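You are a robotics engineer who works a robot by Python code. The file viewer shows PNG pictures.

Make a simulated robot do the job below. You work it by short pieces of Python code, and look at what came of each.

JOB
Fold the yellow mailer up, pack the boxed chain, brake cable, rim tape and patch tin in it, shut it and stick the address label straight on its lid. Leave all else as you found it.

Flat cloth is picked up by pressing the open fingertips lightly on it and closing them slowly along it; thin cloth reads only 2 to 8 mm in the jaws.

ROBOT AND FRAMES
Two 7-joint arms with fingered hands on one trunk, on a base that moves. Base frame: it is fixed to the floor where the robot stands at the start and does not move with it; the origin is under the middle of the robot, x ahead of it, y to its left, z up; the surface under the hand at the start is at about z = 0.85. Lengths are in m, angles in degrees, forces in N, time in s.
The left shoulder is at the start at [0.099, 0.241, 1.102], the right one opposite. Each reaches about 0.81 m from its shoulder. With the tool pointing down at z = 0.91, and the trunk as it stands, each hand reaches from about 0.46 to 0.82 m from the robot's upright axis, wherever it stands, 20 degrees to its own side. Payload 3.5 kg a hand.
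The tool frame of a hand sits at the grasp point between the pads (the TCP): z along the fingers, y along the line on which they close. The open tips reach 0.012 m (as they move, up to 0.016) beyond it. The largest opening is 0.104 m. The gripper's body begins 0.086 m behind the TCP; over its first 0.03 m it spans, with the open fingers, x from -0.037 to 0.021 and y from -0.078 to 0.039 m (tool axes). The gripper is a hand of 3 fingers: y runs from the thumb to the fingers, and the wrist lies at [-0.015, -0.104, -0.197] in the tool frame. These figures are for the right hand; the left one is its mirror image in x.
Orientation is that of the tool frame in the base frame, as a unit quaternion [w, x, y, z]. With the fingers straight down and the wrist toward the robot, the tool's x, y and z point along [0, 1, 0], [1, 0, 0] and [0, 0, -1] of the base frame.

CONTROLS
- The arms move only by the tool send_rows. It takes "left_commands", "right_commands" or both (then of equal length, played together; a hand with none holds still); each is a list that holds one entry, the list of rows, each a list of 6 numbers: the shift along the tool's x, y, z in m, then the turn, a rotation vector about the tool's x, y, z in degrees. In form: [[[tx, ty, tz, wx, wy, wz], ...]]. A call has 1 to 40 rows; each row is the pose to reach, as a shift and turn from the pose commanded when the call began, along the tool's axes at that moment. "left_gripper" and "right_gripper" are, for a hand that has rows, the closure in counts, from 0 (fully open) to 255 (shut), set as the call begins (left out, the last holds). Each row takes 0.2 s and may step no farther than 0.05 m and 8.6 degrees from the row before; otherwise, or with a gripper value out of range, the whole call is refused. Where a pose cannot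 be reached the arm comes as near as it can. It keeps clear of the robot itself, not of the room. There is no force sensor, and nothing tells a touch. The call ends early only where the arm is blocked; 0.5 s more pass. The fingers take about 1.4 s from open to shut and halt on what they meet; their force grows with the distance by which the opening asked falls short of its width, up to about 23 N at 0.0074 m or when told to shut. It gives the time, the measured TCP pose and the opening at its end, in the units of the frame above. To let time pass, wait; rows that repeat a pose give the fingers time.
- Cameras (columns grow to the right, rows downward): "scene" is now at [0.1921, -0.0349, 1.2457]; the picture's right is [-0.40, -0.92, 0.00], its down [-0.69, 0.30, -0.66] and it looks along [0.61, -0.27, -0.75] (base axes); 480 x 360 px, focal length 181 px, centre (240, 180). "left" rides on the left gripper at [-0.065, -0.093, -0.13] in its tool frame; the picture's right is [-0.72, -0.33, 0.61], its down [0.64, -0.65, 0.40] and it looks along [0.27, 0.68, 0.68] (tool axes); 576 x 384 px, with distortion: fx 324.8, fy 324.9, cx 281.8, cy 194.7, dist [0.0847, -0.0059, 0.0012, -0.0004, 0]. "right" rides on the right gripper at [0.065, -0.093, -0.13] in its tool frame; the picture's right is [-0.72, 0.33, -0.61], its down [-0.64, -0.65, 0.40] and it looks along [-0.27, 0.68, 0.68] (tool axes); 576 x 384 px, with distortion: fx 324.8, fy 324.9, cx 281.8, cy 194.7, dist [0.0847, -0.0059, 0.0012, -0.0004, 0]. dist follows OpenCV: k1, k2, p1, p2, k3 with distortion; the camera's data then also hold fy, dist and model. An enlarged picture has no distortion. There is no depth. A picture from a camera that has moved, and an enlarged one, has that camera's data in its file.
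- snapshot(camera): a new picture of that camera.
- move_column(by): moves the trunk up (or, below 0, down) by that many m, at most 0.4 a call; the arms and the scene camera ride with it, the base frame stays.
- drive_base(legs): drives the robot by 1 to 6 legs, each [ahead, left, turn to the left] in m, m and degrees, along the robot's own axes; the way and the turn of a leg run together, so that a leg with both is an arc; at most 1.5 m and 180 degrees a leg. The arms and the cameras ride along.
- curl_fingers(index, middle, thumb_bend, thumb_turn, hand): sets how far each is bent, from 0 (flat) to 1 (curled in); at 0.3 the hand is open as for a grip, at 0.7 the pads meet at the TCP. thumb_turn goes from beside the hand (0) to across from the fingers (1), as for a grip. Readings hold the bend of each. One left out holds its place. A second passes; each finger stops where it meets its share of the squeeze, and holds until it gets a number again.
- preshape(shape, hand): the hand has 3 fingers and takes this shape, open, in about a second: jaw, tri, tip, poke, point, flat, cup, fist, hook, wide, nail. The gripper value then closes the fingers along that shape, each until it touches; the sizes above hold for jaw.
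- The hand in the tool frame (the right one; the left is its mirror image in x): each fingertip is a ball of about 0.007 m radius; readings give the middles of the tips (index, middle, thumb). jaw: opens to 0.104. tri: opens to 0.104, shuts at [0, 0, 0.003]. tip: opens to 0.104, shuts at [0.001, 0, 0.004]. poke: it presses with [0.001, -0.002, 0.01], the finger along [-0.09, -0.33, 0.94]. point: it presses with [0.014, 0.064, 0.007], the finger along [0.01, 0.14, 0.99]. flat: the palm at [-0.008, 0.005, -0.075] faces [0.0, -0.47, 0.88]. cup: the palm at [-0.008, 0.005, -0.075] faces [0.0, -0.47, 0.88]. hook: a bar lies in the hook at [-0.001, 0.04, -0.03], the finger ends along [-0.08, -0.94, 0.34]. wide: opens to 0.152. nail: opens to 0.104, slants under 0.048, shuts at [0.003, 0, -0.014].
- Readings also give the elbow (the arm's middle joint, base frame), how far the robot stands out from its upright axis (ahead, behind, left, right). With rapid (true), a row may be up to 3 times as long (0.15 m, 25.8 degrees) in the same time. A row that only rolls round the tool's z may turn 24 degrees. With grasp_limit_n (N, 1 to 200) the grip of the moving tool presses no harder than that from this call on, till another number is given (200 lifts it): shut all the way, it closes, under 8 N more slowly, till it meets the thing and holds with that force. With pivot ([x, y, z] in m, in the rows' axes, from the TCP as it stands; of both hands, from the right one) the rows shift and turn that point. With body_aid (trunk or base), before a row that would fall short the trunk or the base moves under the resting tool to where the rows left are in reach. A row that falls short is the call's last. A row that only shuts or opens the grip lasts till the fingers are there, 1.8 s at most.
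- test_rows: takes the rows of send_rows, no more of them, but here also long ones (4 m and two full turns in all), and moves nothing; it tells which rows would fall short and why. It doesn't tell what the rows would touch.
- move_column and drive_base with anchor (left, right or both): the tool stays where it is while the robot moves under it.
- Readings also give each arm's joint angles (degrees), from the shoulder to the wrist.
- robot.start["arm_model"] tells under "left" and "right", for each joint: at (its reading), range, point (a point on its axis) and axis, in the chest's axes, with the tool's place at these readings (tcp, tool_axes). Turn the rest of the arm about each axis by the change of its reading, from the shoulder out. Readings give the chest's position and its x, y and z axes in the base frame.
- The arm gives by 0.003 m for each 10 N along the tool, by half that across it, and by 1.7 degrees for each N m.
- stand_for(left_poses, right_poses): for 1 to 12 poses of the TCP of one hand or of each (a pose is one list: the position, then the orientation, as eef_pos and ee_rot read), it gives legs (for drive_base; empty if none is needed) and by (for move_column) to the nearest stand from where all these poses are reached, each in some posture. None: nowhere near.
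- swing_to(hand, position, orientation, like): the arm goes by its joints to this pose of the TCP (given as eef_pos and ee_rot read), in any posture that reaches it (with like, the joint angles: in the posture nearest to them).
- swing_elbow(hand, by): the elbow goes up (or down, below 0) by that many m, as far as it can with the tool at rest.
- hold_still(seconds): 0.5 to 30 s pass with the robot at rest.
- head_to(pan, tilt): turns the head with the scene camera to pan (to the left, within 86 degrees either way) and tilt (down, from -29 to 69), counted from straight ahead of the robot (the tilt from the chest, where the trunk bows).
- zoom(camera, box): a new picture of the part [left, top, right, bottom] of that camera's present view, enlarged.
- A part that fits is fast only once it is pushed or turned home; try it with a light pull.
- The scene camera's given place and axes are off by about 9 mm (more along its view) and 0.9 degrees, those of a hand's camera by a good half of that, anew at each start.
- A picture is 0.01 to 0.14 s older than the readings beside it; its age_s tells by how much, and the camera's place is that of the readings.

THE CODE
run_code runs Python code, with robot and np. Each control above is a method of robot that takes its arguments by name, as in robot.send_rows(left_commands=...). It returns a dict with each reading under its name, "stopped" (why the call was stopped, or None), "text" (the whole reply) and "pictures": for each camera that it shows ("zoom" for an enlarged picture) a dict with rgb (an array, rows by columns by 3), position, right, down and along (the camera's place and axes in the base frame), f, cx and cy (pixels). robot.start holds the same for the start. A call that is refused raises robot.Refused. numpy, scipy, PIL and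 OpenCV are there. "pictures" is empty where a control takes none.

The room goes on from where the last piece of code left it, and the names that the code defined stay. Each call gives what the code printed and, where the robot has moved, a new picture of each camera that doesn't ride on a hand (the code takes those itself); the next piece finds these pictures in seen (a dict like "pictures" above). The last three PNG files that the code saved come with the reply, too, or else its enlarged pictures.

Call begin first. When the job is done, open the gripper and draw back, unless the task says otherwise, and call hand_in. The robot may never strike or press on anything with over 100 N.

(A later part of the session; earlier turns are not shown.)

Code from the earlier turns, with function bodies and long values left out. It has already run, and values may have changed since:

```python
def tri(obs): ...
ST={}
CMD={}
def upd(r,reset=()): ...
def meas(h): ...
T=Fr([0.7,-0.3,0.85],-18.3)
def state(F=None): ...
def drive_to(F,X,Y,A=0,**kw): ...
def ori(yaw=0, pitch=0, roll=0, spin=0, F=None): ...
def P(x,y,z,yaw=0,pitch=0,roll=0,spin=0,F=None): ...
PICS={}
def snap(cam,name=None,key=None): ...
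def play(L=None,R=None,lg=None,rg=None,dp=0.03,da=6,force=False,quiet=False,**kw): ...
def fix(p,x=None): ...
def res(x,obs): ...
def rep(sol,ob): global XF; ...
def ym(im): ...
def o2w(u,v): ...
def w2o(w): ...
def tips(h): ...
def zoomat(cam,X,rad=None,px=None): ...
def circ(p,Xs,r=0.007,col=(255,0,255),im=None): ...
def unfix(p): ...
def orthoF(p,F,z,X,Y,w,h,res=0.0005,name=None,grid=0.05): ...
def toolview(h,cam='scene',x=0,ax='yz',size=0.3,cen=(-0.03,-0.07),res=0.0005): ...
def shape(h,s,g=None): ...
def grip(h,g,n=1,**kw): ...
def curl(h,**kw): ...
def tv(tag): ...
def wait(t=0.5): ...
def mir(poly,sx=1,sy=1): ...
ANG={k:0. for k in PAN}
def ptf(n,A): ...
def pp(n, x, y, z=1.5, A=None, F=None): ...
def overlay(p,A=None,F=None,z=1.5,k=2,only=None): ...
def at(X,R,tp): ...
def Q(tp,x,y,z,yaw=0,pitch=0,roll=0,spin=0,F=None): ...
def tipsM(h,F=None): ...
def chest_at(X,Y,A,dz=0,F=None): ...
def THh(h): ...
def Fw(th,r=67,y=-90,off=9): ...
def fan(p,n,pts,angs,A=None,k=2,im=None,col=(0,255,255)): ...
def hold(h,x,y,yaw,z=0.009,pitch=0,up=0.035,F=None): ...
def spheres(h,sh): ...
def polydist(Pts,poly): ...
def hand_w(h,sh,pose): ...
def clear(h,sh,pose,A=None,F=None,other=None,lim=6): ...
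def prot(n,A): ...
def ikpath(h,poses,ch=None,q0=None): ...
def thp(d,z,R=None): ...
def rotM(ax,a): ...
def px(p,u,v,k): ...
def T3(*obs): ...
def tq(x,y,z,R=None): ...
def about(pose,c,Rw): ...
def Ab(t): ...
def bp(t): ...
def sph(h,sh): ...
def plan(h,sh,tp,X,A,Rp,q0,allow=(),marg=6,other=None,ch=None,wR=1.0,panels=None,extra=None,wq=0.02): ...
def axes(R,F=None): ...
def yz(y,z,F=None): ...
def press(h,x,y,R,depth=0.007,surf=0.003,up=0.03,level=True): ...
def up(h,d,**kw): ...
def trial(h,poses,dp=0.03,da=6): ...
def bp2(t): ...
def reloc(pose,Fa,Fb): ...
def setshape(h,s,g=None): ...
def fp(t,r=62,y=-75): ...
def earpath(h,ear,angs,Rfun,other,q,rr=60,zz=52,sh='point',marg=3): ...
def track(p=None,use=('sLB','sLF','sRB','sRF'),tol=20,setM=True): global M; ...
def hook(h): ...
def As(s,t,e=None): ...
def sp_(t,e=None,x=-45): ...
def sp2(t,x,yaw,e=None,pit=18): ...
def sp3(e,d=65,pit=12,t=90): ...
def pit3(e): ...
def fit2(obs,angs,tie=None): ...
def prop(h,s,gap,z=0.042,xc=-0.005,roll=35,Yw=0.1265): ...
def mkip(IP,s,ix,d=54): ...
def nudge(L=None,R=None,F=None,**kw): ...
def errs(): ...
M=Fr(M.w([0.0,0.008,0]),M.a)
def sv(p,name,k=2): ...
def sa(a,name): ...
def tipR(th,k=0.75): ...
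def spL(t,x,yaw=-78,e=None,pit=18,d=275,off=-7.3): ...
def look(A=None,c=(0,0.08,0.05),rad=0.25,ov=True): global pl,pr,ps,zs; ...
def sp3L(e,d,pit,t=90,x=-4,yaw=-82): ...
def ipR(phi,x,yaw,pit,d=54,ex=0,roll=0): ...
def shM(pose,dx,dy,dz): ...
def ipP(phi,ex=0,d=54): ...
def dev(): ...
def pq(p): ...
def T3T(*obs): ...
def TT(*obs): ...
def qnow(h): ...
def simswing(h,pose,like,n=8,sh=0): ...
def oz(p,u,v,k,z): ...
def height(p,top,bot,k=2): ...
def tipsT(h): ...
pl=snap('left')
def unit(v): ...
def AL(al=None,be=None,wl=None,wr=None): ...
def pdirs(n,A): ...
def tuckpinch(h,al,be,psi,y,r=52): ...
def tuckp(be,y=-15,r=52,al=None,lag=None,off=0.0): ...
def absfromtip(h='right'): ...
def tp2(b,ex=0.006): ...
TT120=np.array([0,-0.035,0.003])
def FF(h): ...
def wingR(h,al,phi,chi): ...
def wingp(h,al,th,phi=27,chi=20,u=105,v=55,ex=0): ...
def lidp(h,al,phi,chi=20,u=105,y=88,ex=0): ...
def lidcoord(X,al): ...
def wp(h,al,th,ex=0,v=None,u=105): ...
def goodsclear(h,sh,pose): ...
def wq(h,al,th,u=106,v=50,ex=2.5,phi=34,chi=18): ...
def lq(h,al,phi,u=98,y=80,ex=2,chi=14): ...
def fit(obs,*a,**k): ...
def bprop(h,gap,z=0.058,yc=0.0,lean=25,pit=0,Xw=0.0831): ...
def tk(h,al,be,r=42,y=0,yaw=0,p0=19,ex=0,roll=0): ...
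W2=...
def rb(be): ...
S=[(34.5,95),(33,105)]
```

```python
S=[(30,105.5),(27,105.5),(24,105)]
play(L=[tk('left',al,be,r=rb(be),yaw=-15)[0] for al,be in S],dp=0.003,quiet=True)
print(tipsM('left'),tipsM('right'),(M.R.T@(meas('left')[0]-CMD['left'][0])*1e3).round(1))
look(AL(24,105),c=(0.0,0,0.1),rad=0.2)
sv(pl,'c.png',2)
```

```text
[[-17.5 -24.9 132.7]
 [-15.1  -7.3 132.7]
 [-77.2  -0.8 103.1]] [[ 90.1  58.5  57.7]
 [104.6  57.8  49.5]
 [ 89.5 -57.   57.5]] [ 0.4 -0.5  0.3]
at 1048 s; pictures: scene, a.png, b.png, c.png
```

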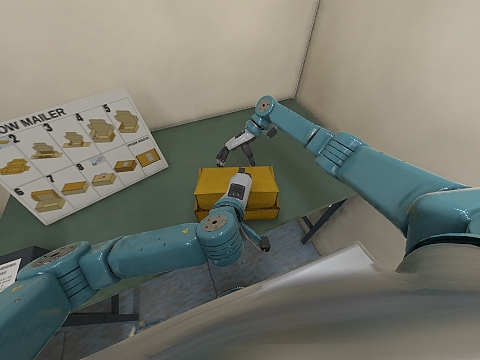

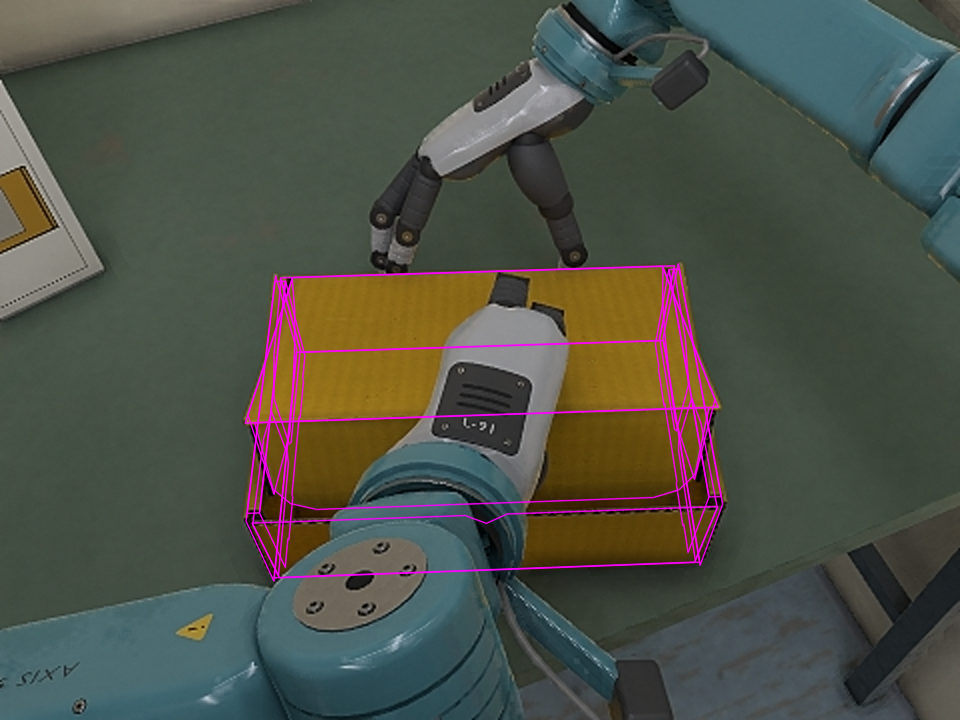

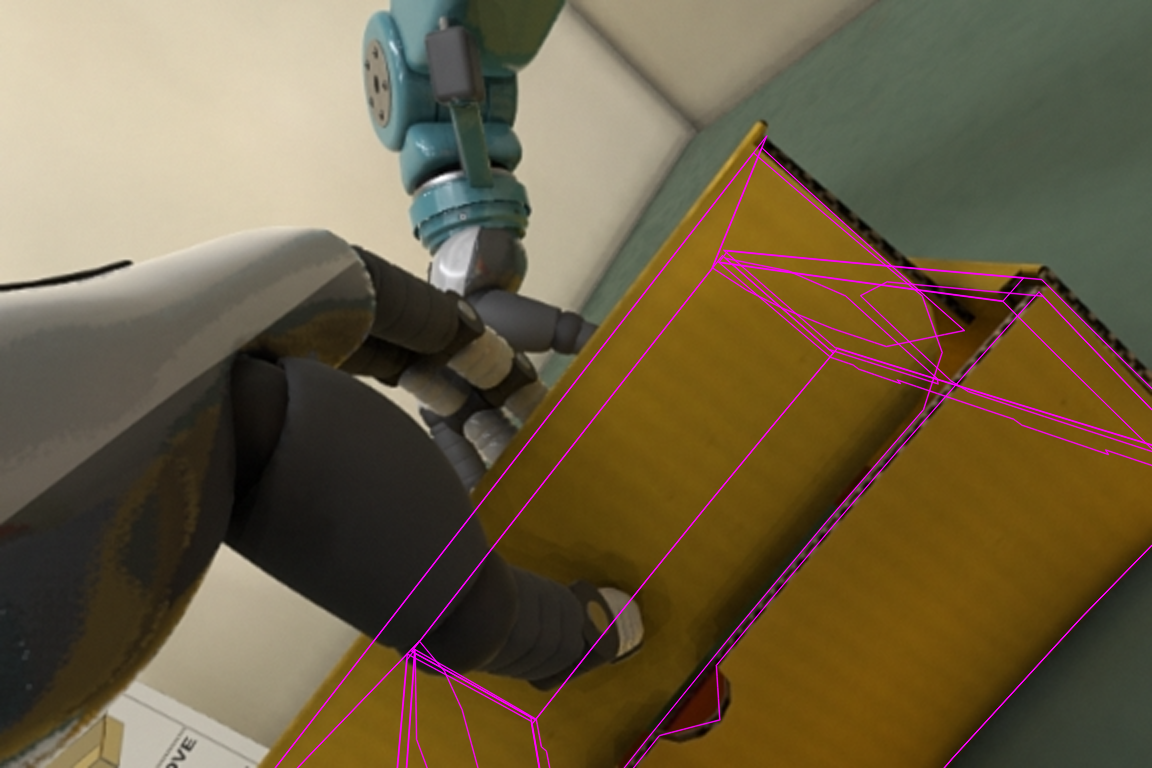

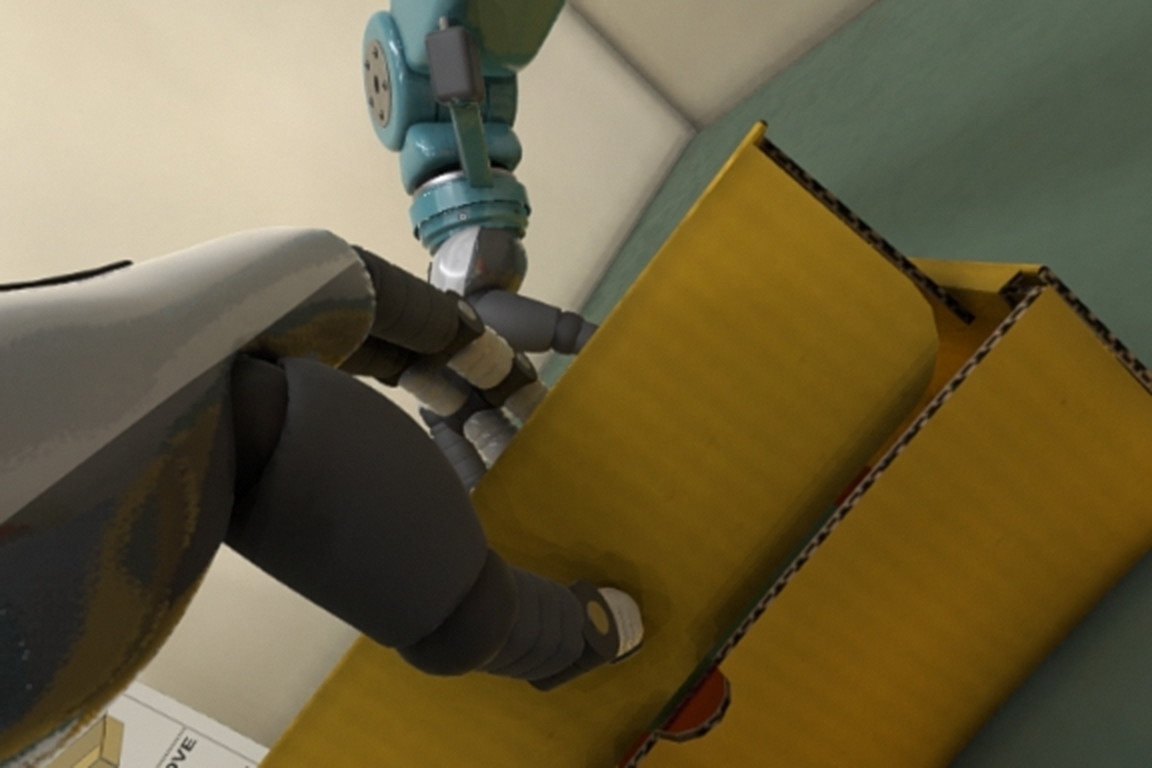

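```python
S=[(21,104),(18,102)]
play(L=[tk('left',al,be,r=42,yaw=-15)[0] for al,be in S],dp=0.003,quiet=True)
print(tipsM('left'),tipsM('right'),(M.R.T@(meas('left')[0]-CMD['left'][0])*1e3).round(1))
print([lidcoord(M.w(t/1e3),18) for t in tipsM('left')])
look(AL(18,102),c=(0.0,0,0.08),rad=0.2)
sv(pl,'c.png',2)
```

```text
Traceback (most recent call last):
  File "code264", line 2, in <module>
    play(L=[tk('left',al,be,r=42,yaw=-15)[0] for al,be in S],dp=0.003,quiet=True)
    ~~~~^^^^^^^^^^^^^^^^^^^^^^^^^^^^^^^^^^^^^^^^^^^^^^^^^^^^^^^^^^^^^^^^^^^^^^^^^
  File "code12", line 45, in play
    if bad: raise RuntimeError('would fall short (chunk %d of %d rows): %s'%(a,N,bad))
            ^^^^^^^^^^^^^^^^^^^^^^^^^^^^^^^^^^^^^^^^^^^^^^^^^^^^^^^^^^^^^^^^^^^^^^^^^^
RuntimeError: would fall short (chunk 0 of 6 rows): [('left hand would fall short', "row 5, 6 (row 5: the arm would meet the robot's body; short by 0.006 m and 2.0 degrees; the last pose is in reach with the trunk moved by 0.05 m; with body_aid the robot looks for a place from which the rows are in reach)")]
at 1050 s; pictures: scene
```

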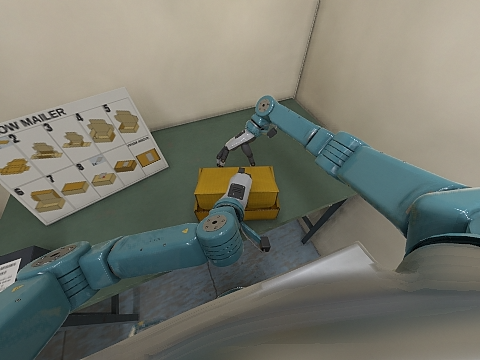

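```python
print([lidcoord(M.w(t/1e3),24) for t in tipsM('left')])
R0=CMD['left'][1]
def tk2(al,be,r,R=R0): return at(pp('tuck',317+r,0,-7.3,AL(al,be)),R,TT120)
for al,be,r in[(21,104,40),(18,102,37),(16,100,35)]:
    p=tk2(al,be,r); print(al,[lidcoord(p[0]+p[1]@np.array(t),al) for t in ST['left_fingertips']],(M.l(p[0]+p[1]@TT120)*1e3).round(1))
W=[tk2(21,104,40),tk2(18,102,37)]
trial('left',W);
```

```text
[array([112.2, -24.9,  -6.8]), array([110.1,  -7.3,  -7.7]), array([154.7,  -0.8,  44.6])]
21 [array([111.2, -24.5,  -5.9]), array([108.9,  -6.9,  -6.8]), array([156.4,  -0.1,  42.9])] [-79.4   0.   97.5]
18 [array([110.8, -24.5,  -6.4]), array([108.4,  -6.9,  -7.2]), array([158.5,  -0.1,  40. ])] [-81.2  -0.   92.4]
16 [array([110.9, -24.5,  -6.7]), array([108.5,  -6.9,  -7.4]), array([160.2,  -0.1,  38. ])] [-82.6  -0.   89.2]
2 every row is in reach
at 1052 s; pictures: scene
```

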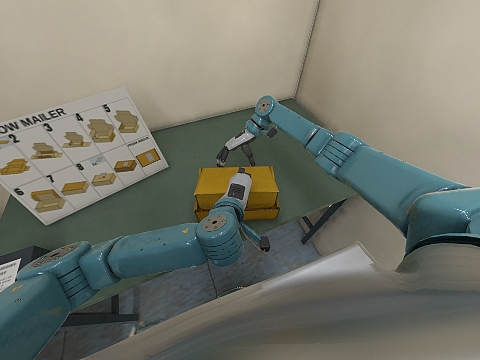

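```python
play(L=[tk2(21,104,40),tk2(18,102,37),tk2(16,100,35)],dp=0.003,quiet=True)
print(tipsM('left'),tipsM('right'),(M.R.T@(meas('left')[0]-CMD['left'][0])*1e3).round(1))
look(AL(16,100),c=(0.0,0,0.08),rad=0.2)
sv(pl,'c.png',2)
```

```text
[[-21.9 -25.3 117.6]
 [-18.6  -8.3 116.9]
 [-80.7  -1.8  87.3]] [[ 90.2  58.6  57.8]
 [104.7  57.9  49.6]
 [ 89.5 -56.9  57.3]] [ 1.7 -1.6 -1.2]
at 1056 s; pictures: scene, a.png, b.png, c.png
```

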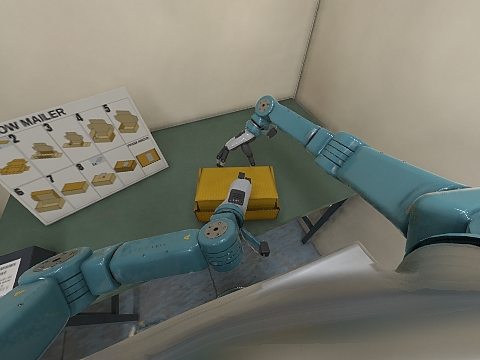

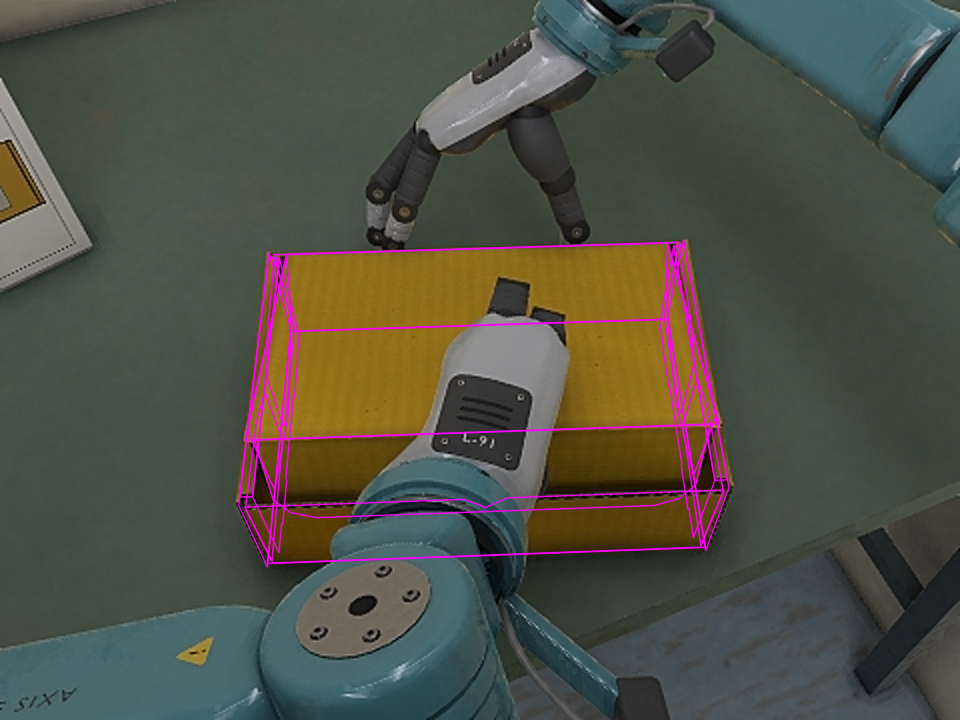

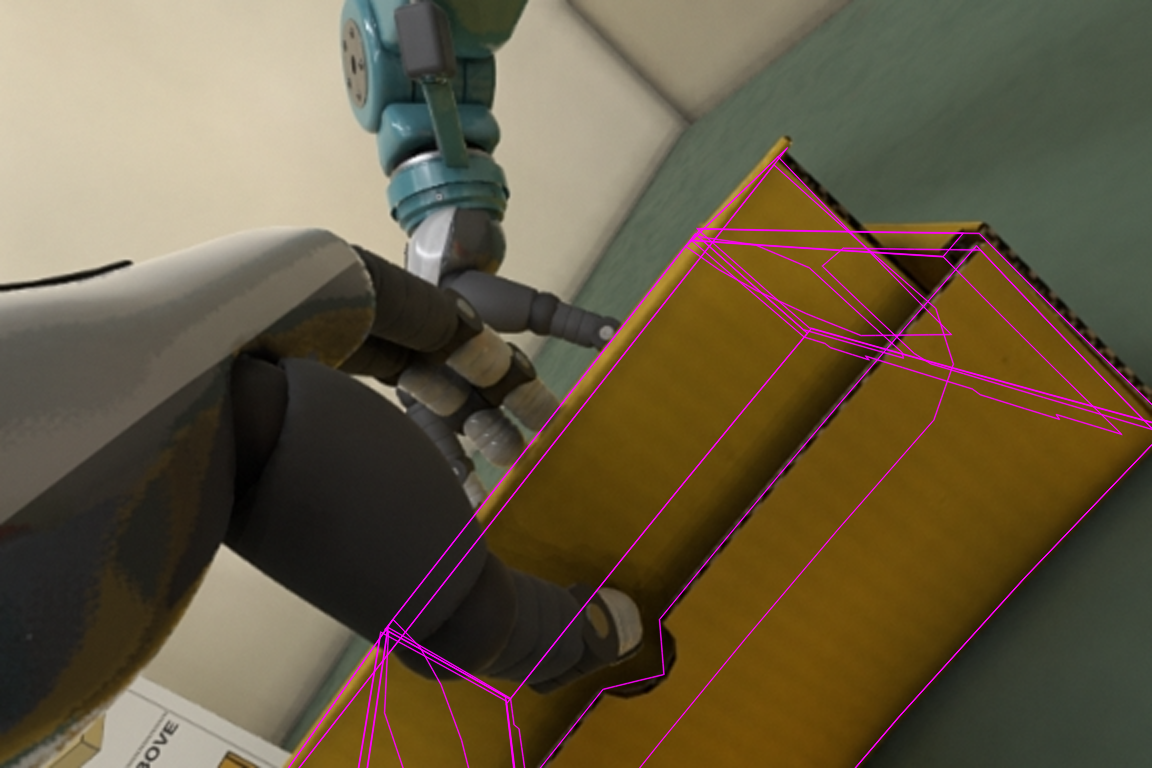

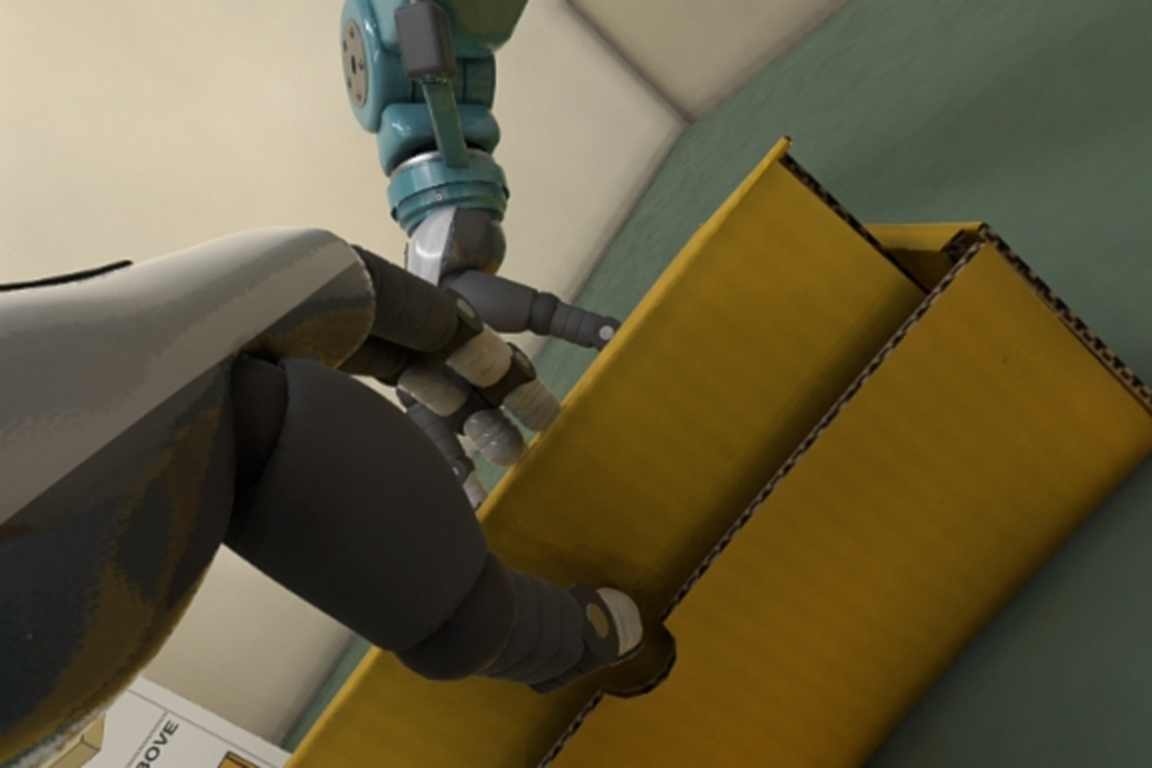

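```python
def fp(al,pit,u=108,ex=0.5,y=-16): return at(pp('lid',159+u,y,-7.3+ex,AL(al,95)),rotM('y',-pit)@ori(-15,0,0,F=M),FF('left'))
print(lidcoord(CMD['left'][0]+CMD['left'][1]@FF('left'),16))
W=[fp(16,20),fp(15,10),fp(13,0),fp(7,-4)]
for p,al in zip(W,(16,15,13,7)): print((M.l(p[0]+p[1]@TT120)*1e3).round(1),clear('left',120,p,AL(al,97),lim=4))
trial('left',W)
play(L=W,dp=0.004,da=3,quiet=True)
print(tipsM('left'),tipsM('right'),(M.R.T@(meas('left')[0]-CMD['left'][0])*1e3).round(1))
look(AL(7,95),c=(0.0,0,0.08),rad=0.2)
sv(pl,'c.png',2)
```

```text
[109.2 -15.7  -7.4]
[-84.3  -0.3  94.8] [(-1.9, 'index3', 'lid'), (0.5, 'middle3', 'lid'), (1.5, 'thumb3', 'tuck')]
[-87.9  -0.3 104.6] [(-1.3, 'index3', 'lid'), (0.2, 'middle3', 'lid')]
[-89.9  -0.3 112.9] [(-0.7, 'index3', 'lid'), (-0.1, 'middle3', 'lid')]
[-92.5  -0.3 106.7] [(-0.4, 'middle3', 'lid'), (-0.1, 'index3', 'lid')]
6 every row is in reach
[[-24.4 -25.6 101.3]
 [-20.5  -8.9 100.2]
 [-90.9  -1.6 105.3]] [[ 90.2  58.9  57.7]
 [104.7  58.2  49.5]
 [ 87.9 -56.4  58. ]] [ 1.8 -1.1 -0.4]
at 1061 s; pictures: scene, a.png, b.png, c.png
```

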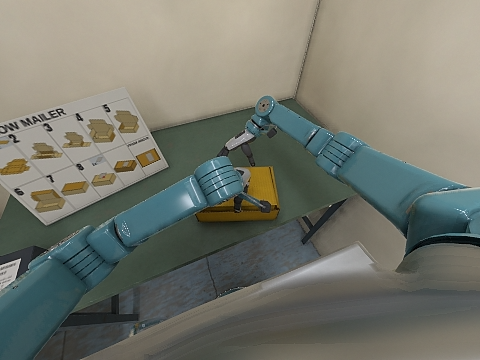

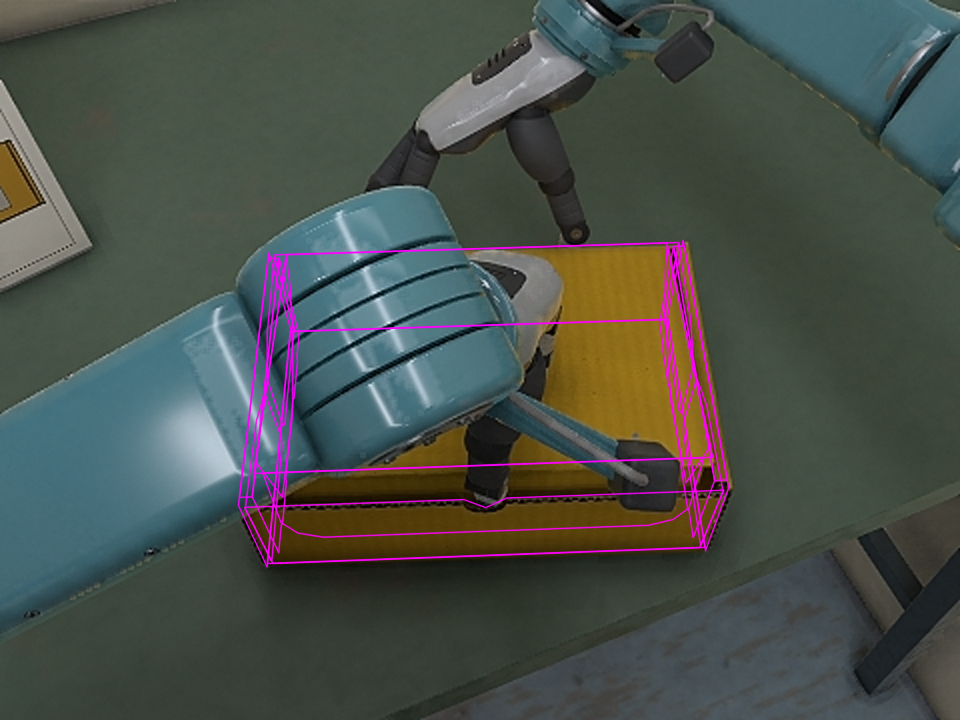

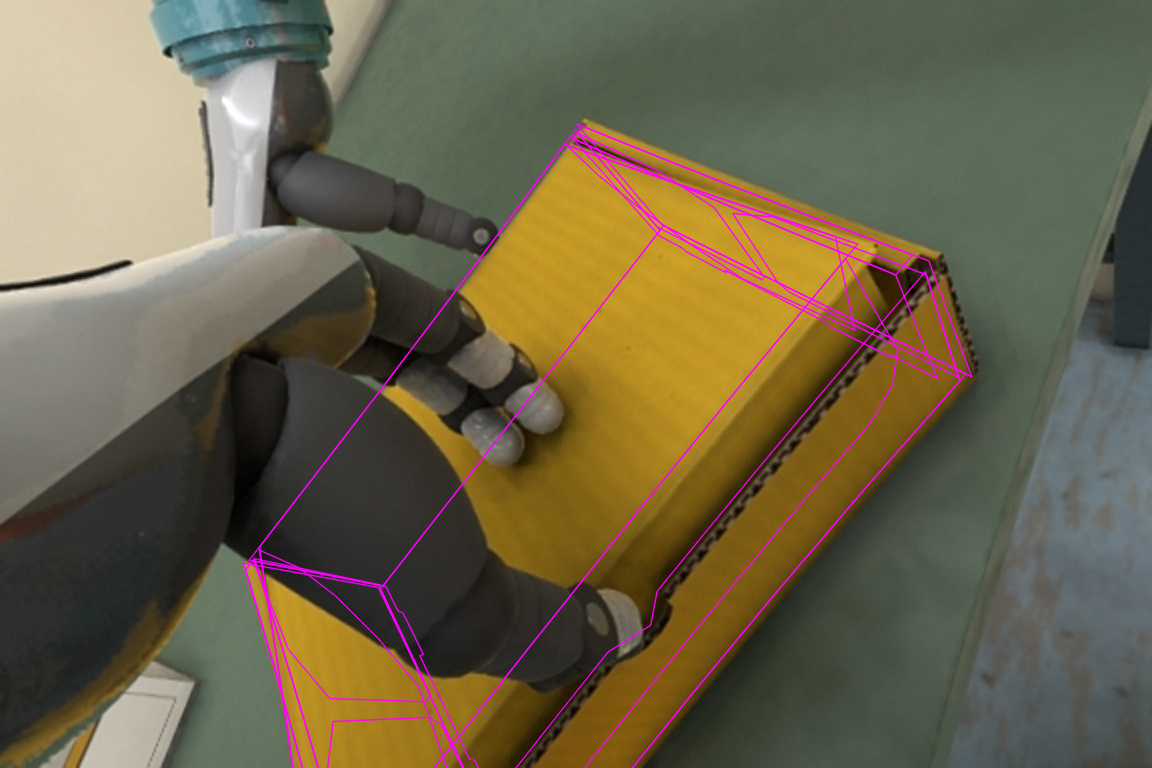

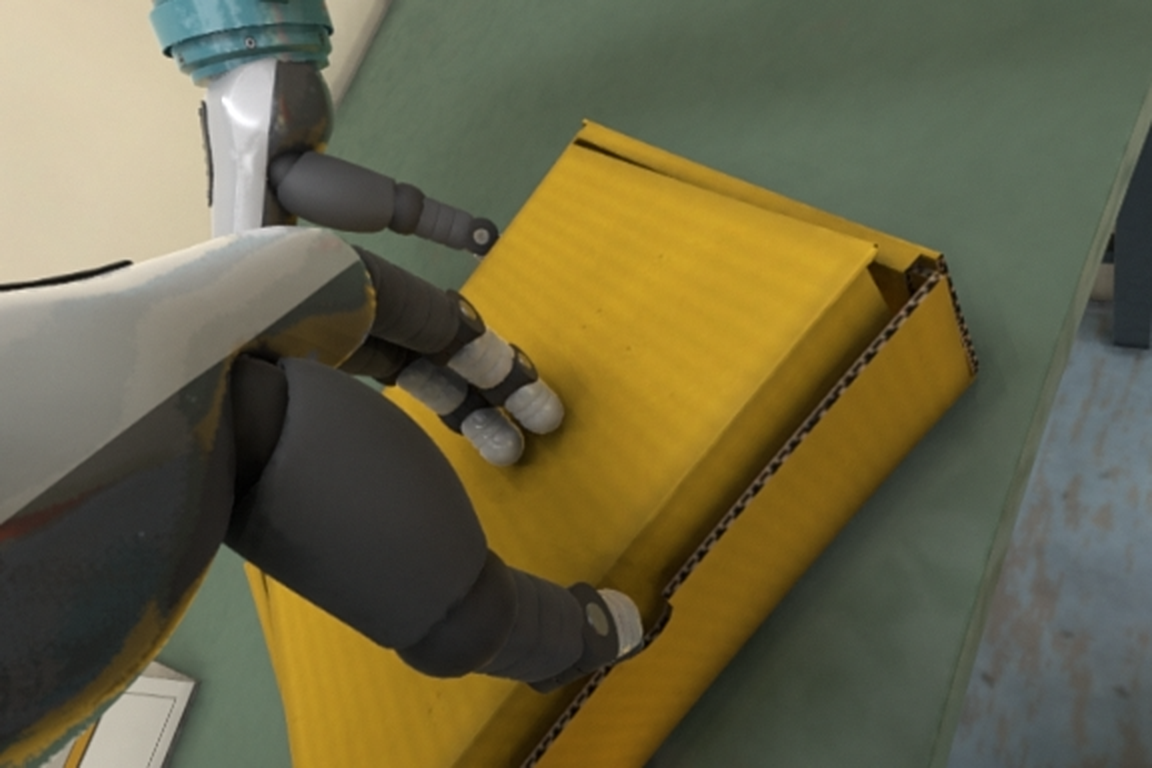

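```python
play(L=[fp(3,-5),fp(0,-6),fp(-1.2,-6)],dp=0.003,da=3,quiet=True)
print(tipsM('left'),(M.R.T@(meas('left')[0]-CMD['left'][0])*1e3).round(1))
wait(1.0)
p0=snap('left'); sv(p0,'c.png',2)
up('left',0.012,dp=0.003); up('left',0.04)
nudge(R=[15,0,0]); wait(1.0)
pl=snap('left'); pr=snap('right'); sv(pl,'a.png',2); sv(pr,'b.png',2)
```

```text
[[-27.6 -25.5  86.6]
 [-23.7  -8.9  85.4]
 [-93.9  -1.6  93.3]] [ 0.5 -1.1  0.4]
at 1070 s; pictures: scene, c.png, a.png, b.png
```

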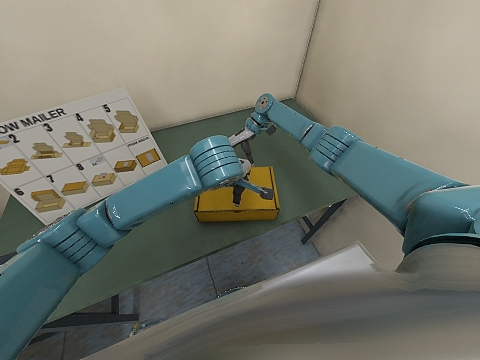

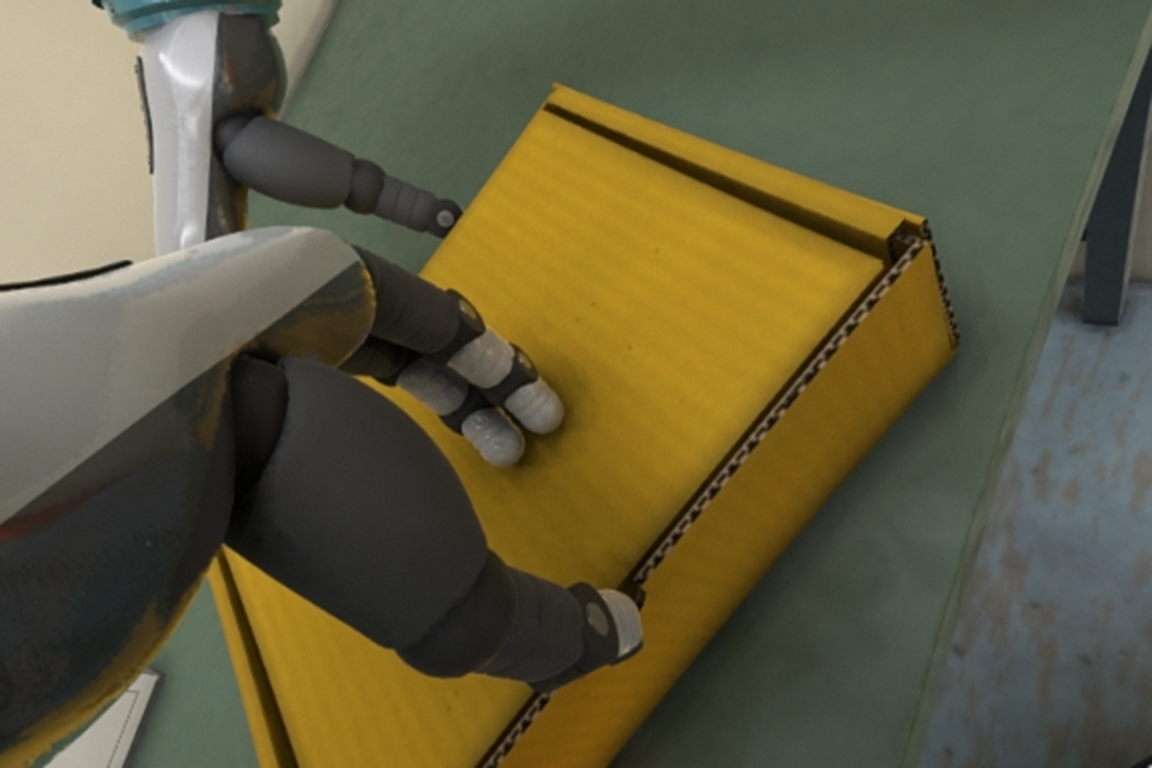

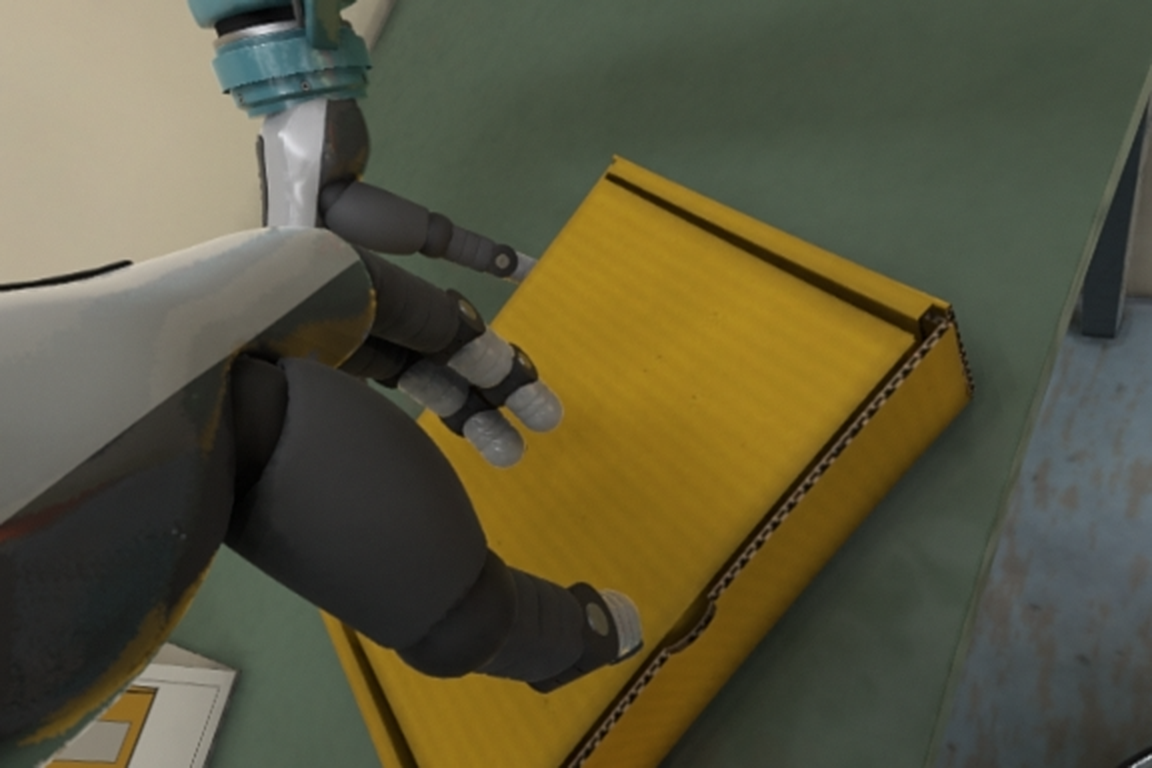

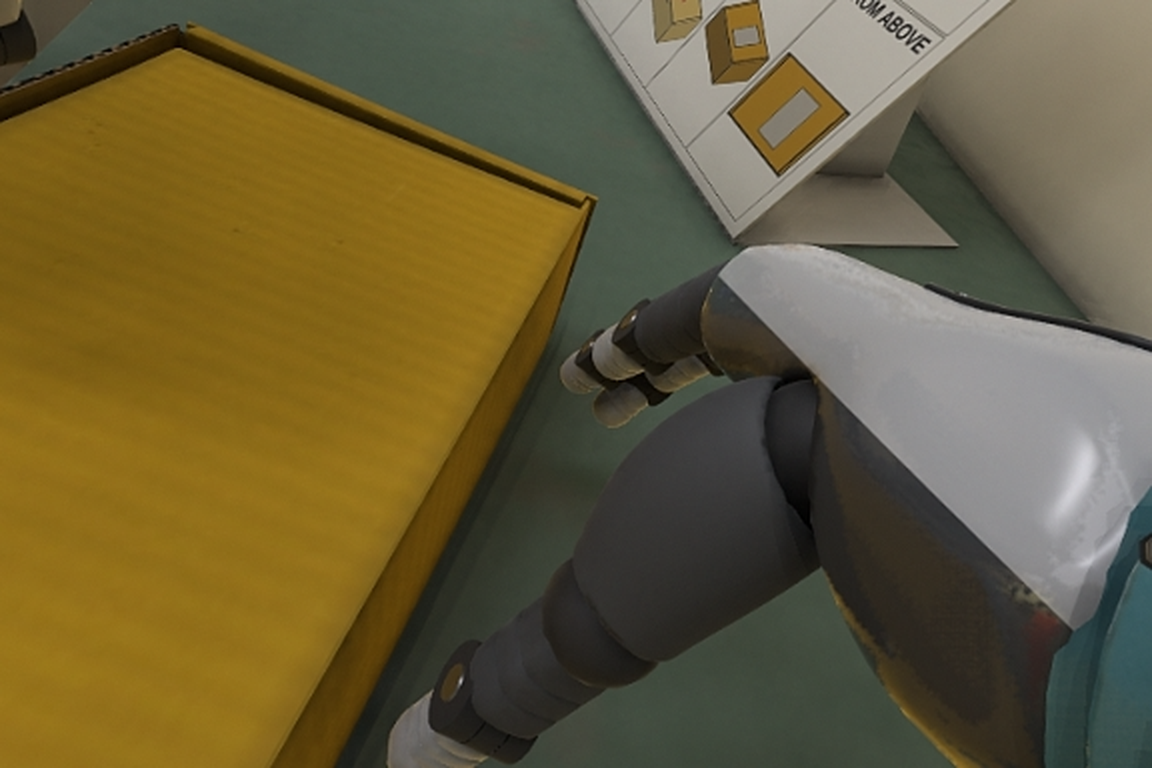

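```python
ANG.update(AL(-1.0,90,90,90))
play(R=[shM(CMD['right'],0.015,0,0.10)])
WL=[P(-0.08,0.14,0.24,-20,5,0)]; WR=[P(-0.06,-0.36,0.24,35,5,0)]
trial('left',WL); trial('right',WR)
play(L=WL,R=WR)
state()
zs=zoomat('scene',M.w([0,0,0.06]),0.17); sa(overlay(zs,only=['lid','F','oL','oR']),'a.png')
upd(robot.head_to(pan=45,tilt=45))
z2=zoomat('scene',T.w([-0.06,0.52,0.05]),0.15); sv(z2,'b.png',2)
```

```text
6 every row is in reach
5 every row is in reach
t 1073.5 base [-0.5145  0.0336] -3.5 chest [-0.4875  0.0346  0.4194]
left [-0.0794  0.1384  0.2388] y [ 0.94 -0.34  0.09] z [ 0.09 -0.03 -1.  ] gap 0.054 jaw q [63.0, 41.8, -53.3, 135.5, 43.7, -95.8, 56.6] elb [-0.23  0.44  0.3 ]
right [-0.0584 -0.3592  0.2408] y [0.82 0.57 0.09] z [ 0.07  0.05 -1.  ] gap 0.1021 jaw q [43.5, 72.3, -25.9, 103.3, 91.8, -66.3, -17.8] elb [-0.42 -0.5   0.35]
at 1075 s; pictures: scene, a.png, b.png
```

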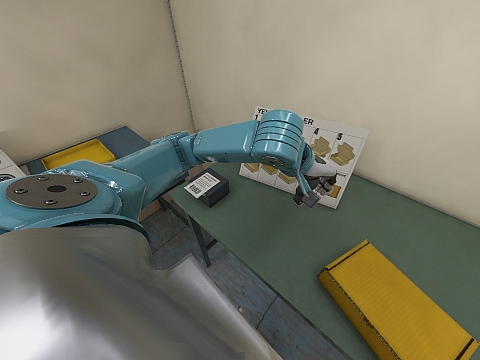

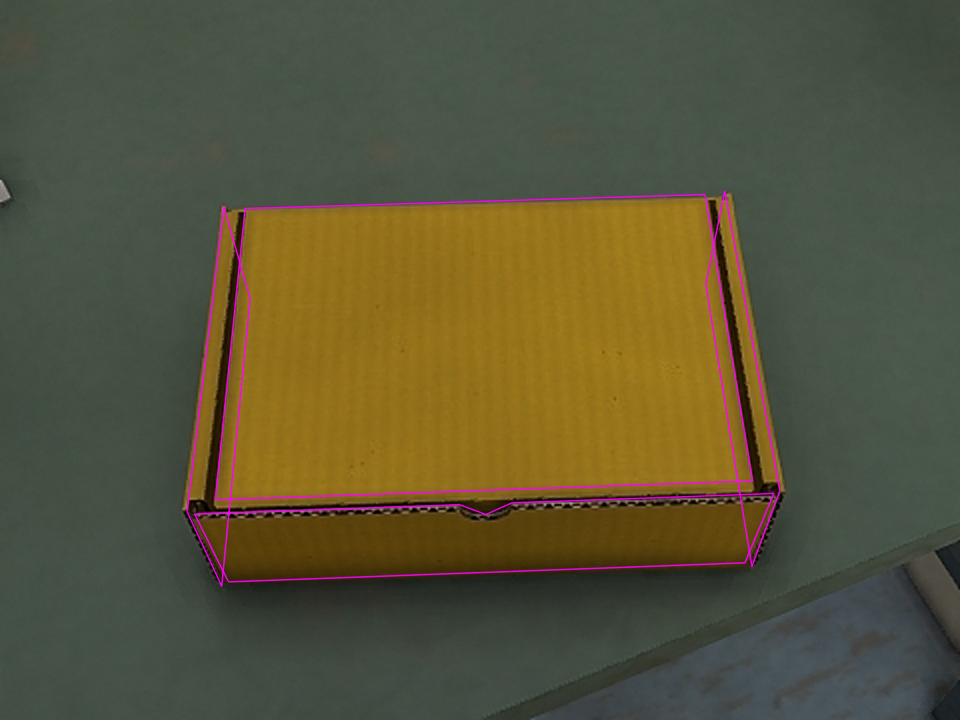

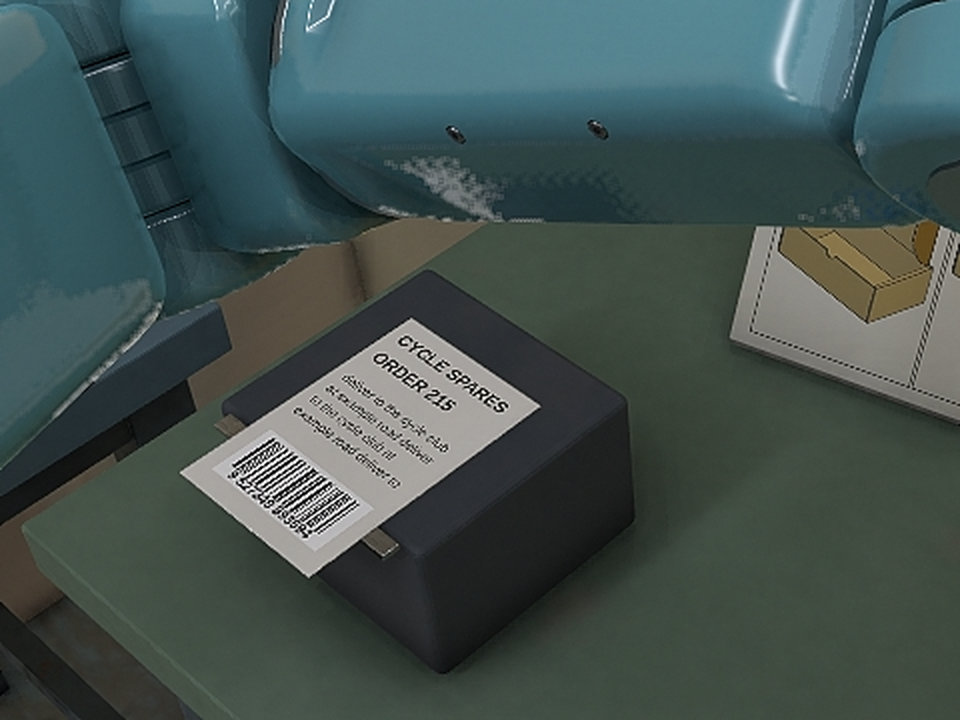

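```python
PICS['disp0']=z2
r=drive_to(T,-0.62,0.36,0); print(r['stopped'])
WL=[P(-0.14,0.68,0.26,0,5,0)]
state()
upd(robot.head_to(pan=15,tilt=45))
```

```text
None
t 1078.2 base [-0.6234  0.361 ] -0.2 chest [-0.5953  0.361   0.42  ]
left [-0.1945  0.4896  0.2383] y [ 0.96 -0.28  0.09] z [ 0.09 -0.02 -1.  ] gap 0.054 jaw q [62.9, 41.8, -53.2, 135.3, 43.9, -95.6, 56.6] elb [-0.36  0.79  0.3 ]
right [-0.1421 -0.004   0.2406] y [0.78 0.62 0.09] z [ 0.07  0.05 -1.  ] gap 0.1021 jaw q [43.5, 72.4, -25.9, 103.3, 91.7, -66.2, -18.0] elb [-0.49 -0.17  0.35]
at 1080 s; pictures: scene
```

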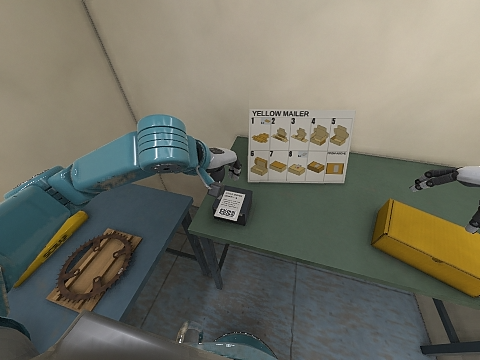

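```python
z3=zoomat('scene',T.w([-0.10,0.52,0.06]),0.10); PICS['disp1']=z3; sv(z3,'a.png',2)
z4=zoomat('scene',T.w([0.17,0.2,0.07]),0.11); sv(z4,'b.png',2)
pl=snap('left'); PICS['displ']=pl; sv(pl,'c.png',2); ps=snap('scene'); PICS['disps']=ps
```

```text
at 1080 s; pictures: a.png, b.png, c.png
```

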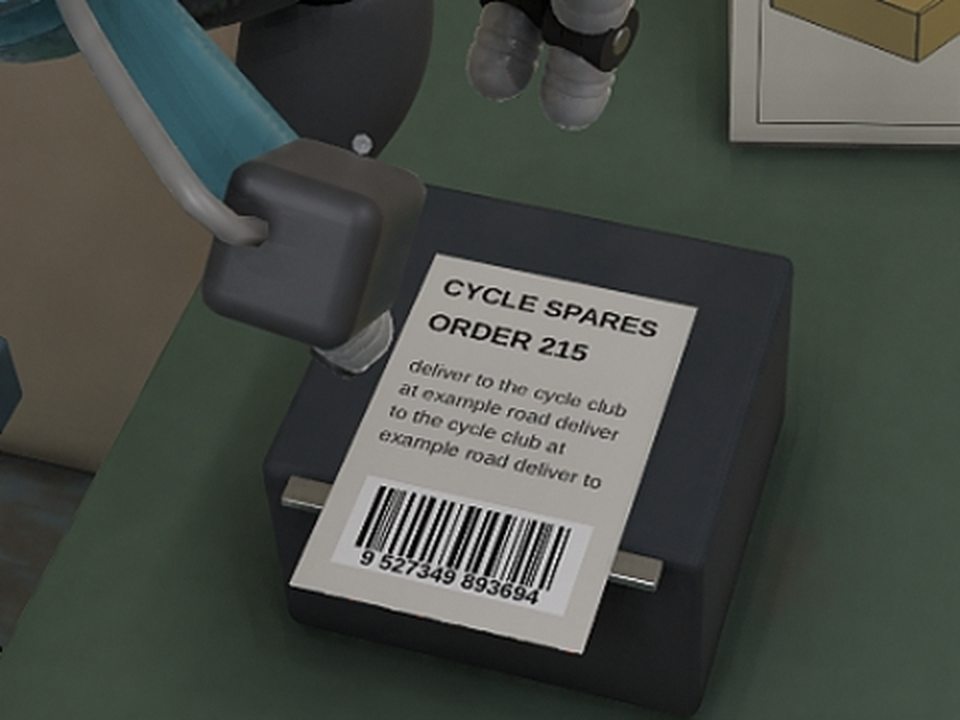

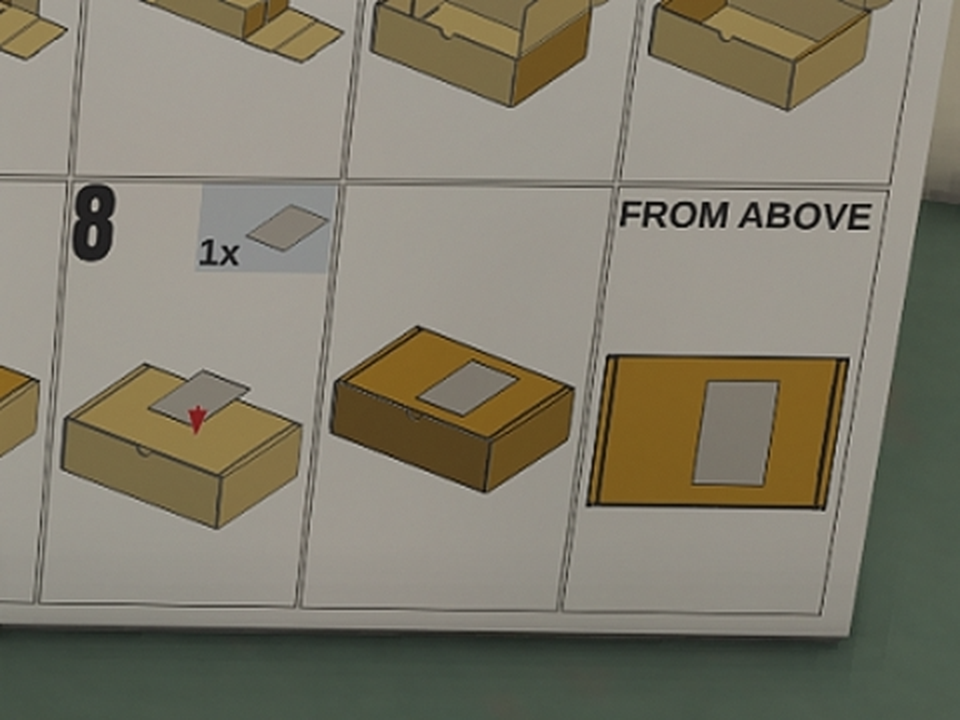

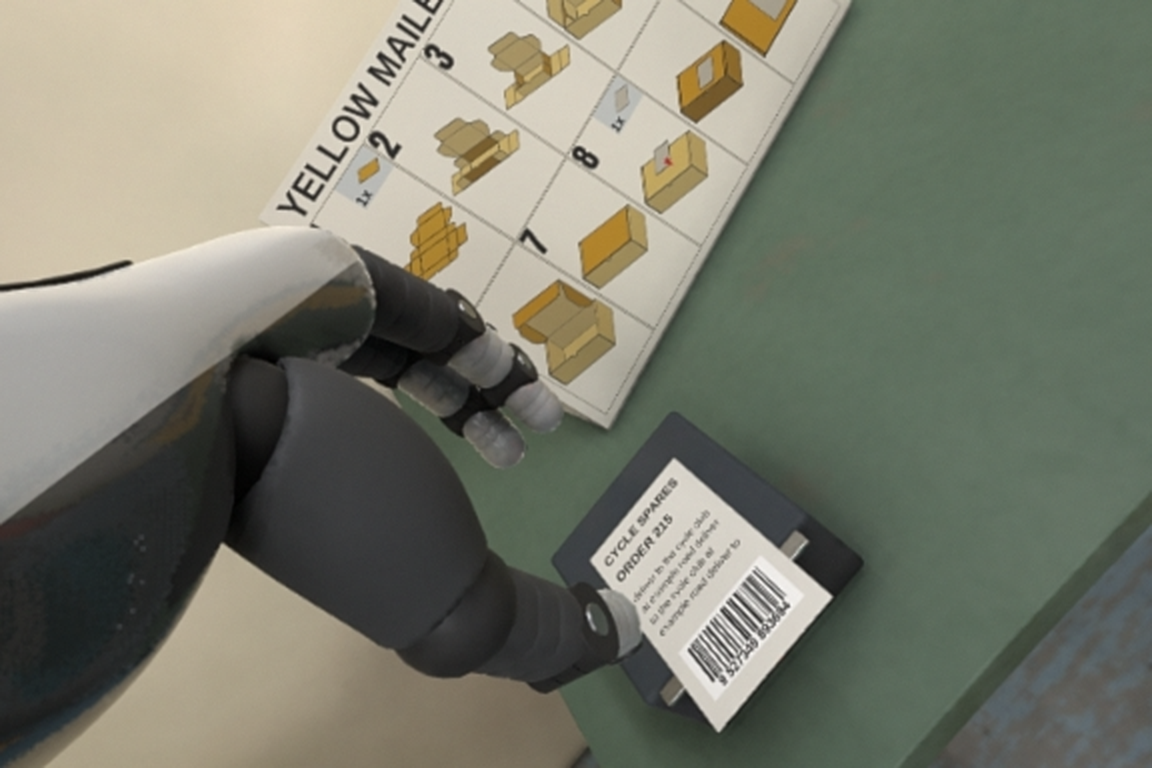

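```python
z2=PICS['disp0']; plf=fix(pl)
def TTf(*obs):
    X,e=tri([px(fix(o[0]),*o[1:]) for o in obs]); print((T.l(X)*1e3).round(1),np.round(np.array(e)*1e3,1)); return T.l(X)
print('label'); 
LC=[TTf((z2,412,317,2),(z3,436,254,2),(pl,589,556,2)),TTf((z2,541,406,2),(z3,698,308,2),(pl,675,458,2)),TTf((z2,309,578,2),(z3,583,654,2),(pl,833,597,2)),TTf((z2,180,472,2),(z3,290,585,2),(pl,718,732,2))]
LC=np.array(LC); print([round(np.linalg.norm(LC[i]-LC[(i+1)%4])*1e3,1) for i in range(4)], [round(np.degrees(np.arctan2(*(LC[a]-LC[b])[1::-1])),1) for a,b in((0,3),(1,2))])
print('bar'); TTf((z2,385,556,2),(z3,656,590,2),(pl,808,546,2)); TTf((z2,214,424,2),(z3,281,503,2),(pl,669,706,2))
print('disp top'); TTf((z2,627,399,2),(z3,792,260,2),(pl,673,412,2)); TTf((z2,412,562,2),(z3,702,568,2))
print('disp bottom'); TTf((z2,443,675,2),(z3,696,718,2),(pl,863,563,2))
print(ps['position']); 
for u,v in[(193,197),(170,237),(118,323)]:
    for z in(0,-0.05,-0.1): oz(fix(ps),u,v,1,z)
```

```text
label
[-76.8 538.7  75.3] [0.1 1.  1. ]
[-78.4 463.4  74. ] [0.4 0.1 0.5]
[-192.3  465.6   74. ] [0.3 0.2 0.5]
[-190.7  541.9   74.1] [0.5 0.4 0.5]
[np.float64(75.4), np.float64(113.9), np.float64(76.3), np.float64(114.0)] [np.float64(-1.6), np.float64(-1.2)]
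bar
[-167.5  454.5   70.5] [1.4 1.3 1.5]
[-166.3  553.4   72.7] [0.7 0.8 0.3]
disp top
[-52.  442.6  70.7] [0.6 0.6 0.7]
[-163.3  442.5   76. ] [0.9 0.9]
disp bottom
[-159.4  444.5    0.2] [0.6 0.8 0.7]
[0.3563 0.2184 1.418 ]
[-81.7 681.3   0. ]
[-45.9 707.9 -50. ]
[ -10.1  734.5 -100. ]
[-263.5  682.9    0. ]
[-243.6  709.6  -50. ]
[-223.7  736.4 -100. ]
[-504.6  691.2    0. ]
[-505.7  718.7  -50. ]
[-506.8  746.2 -100. ]
at 1080 s; pictures: none, as the robot has not moved
```

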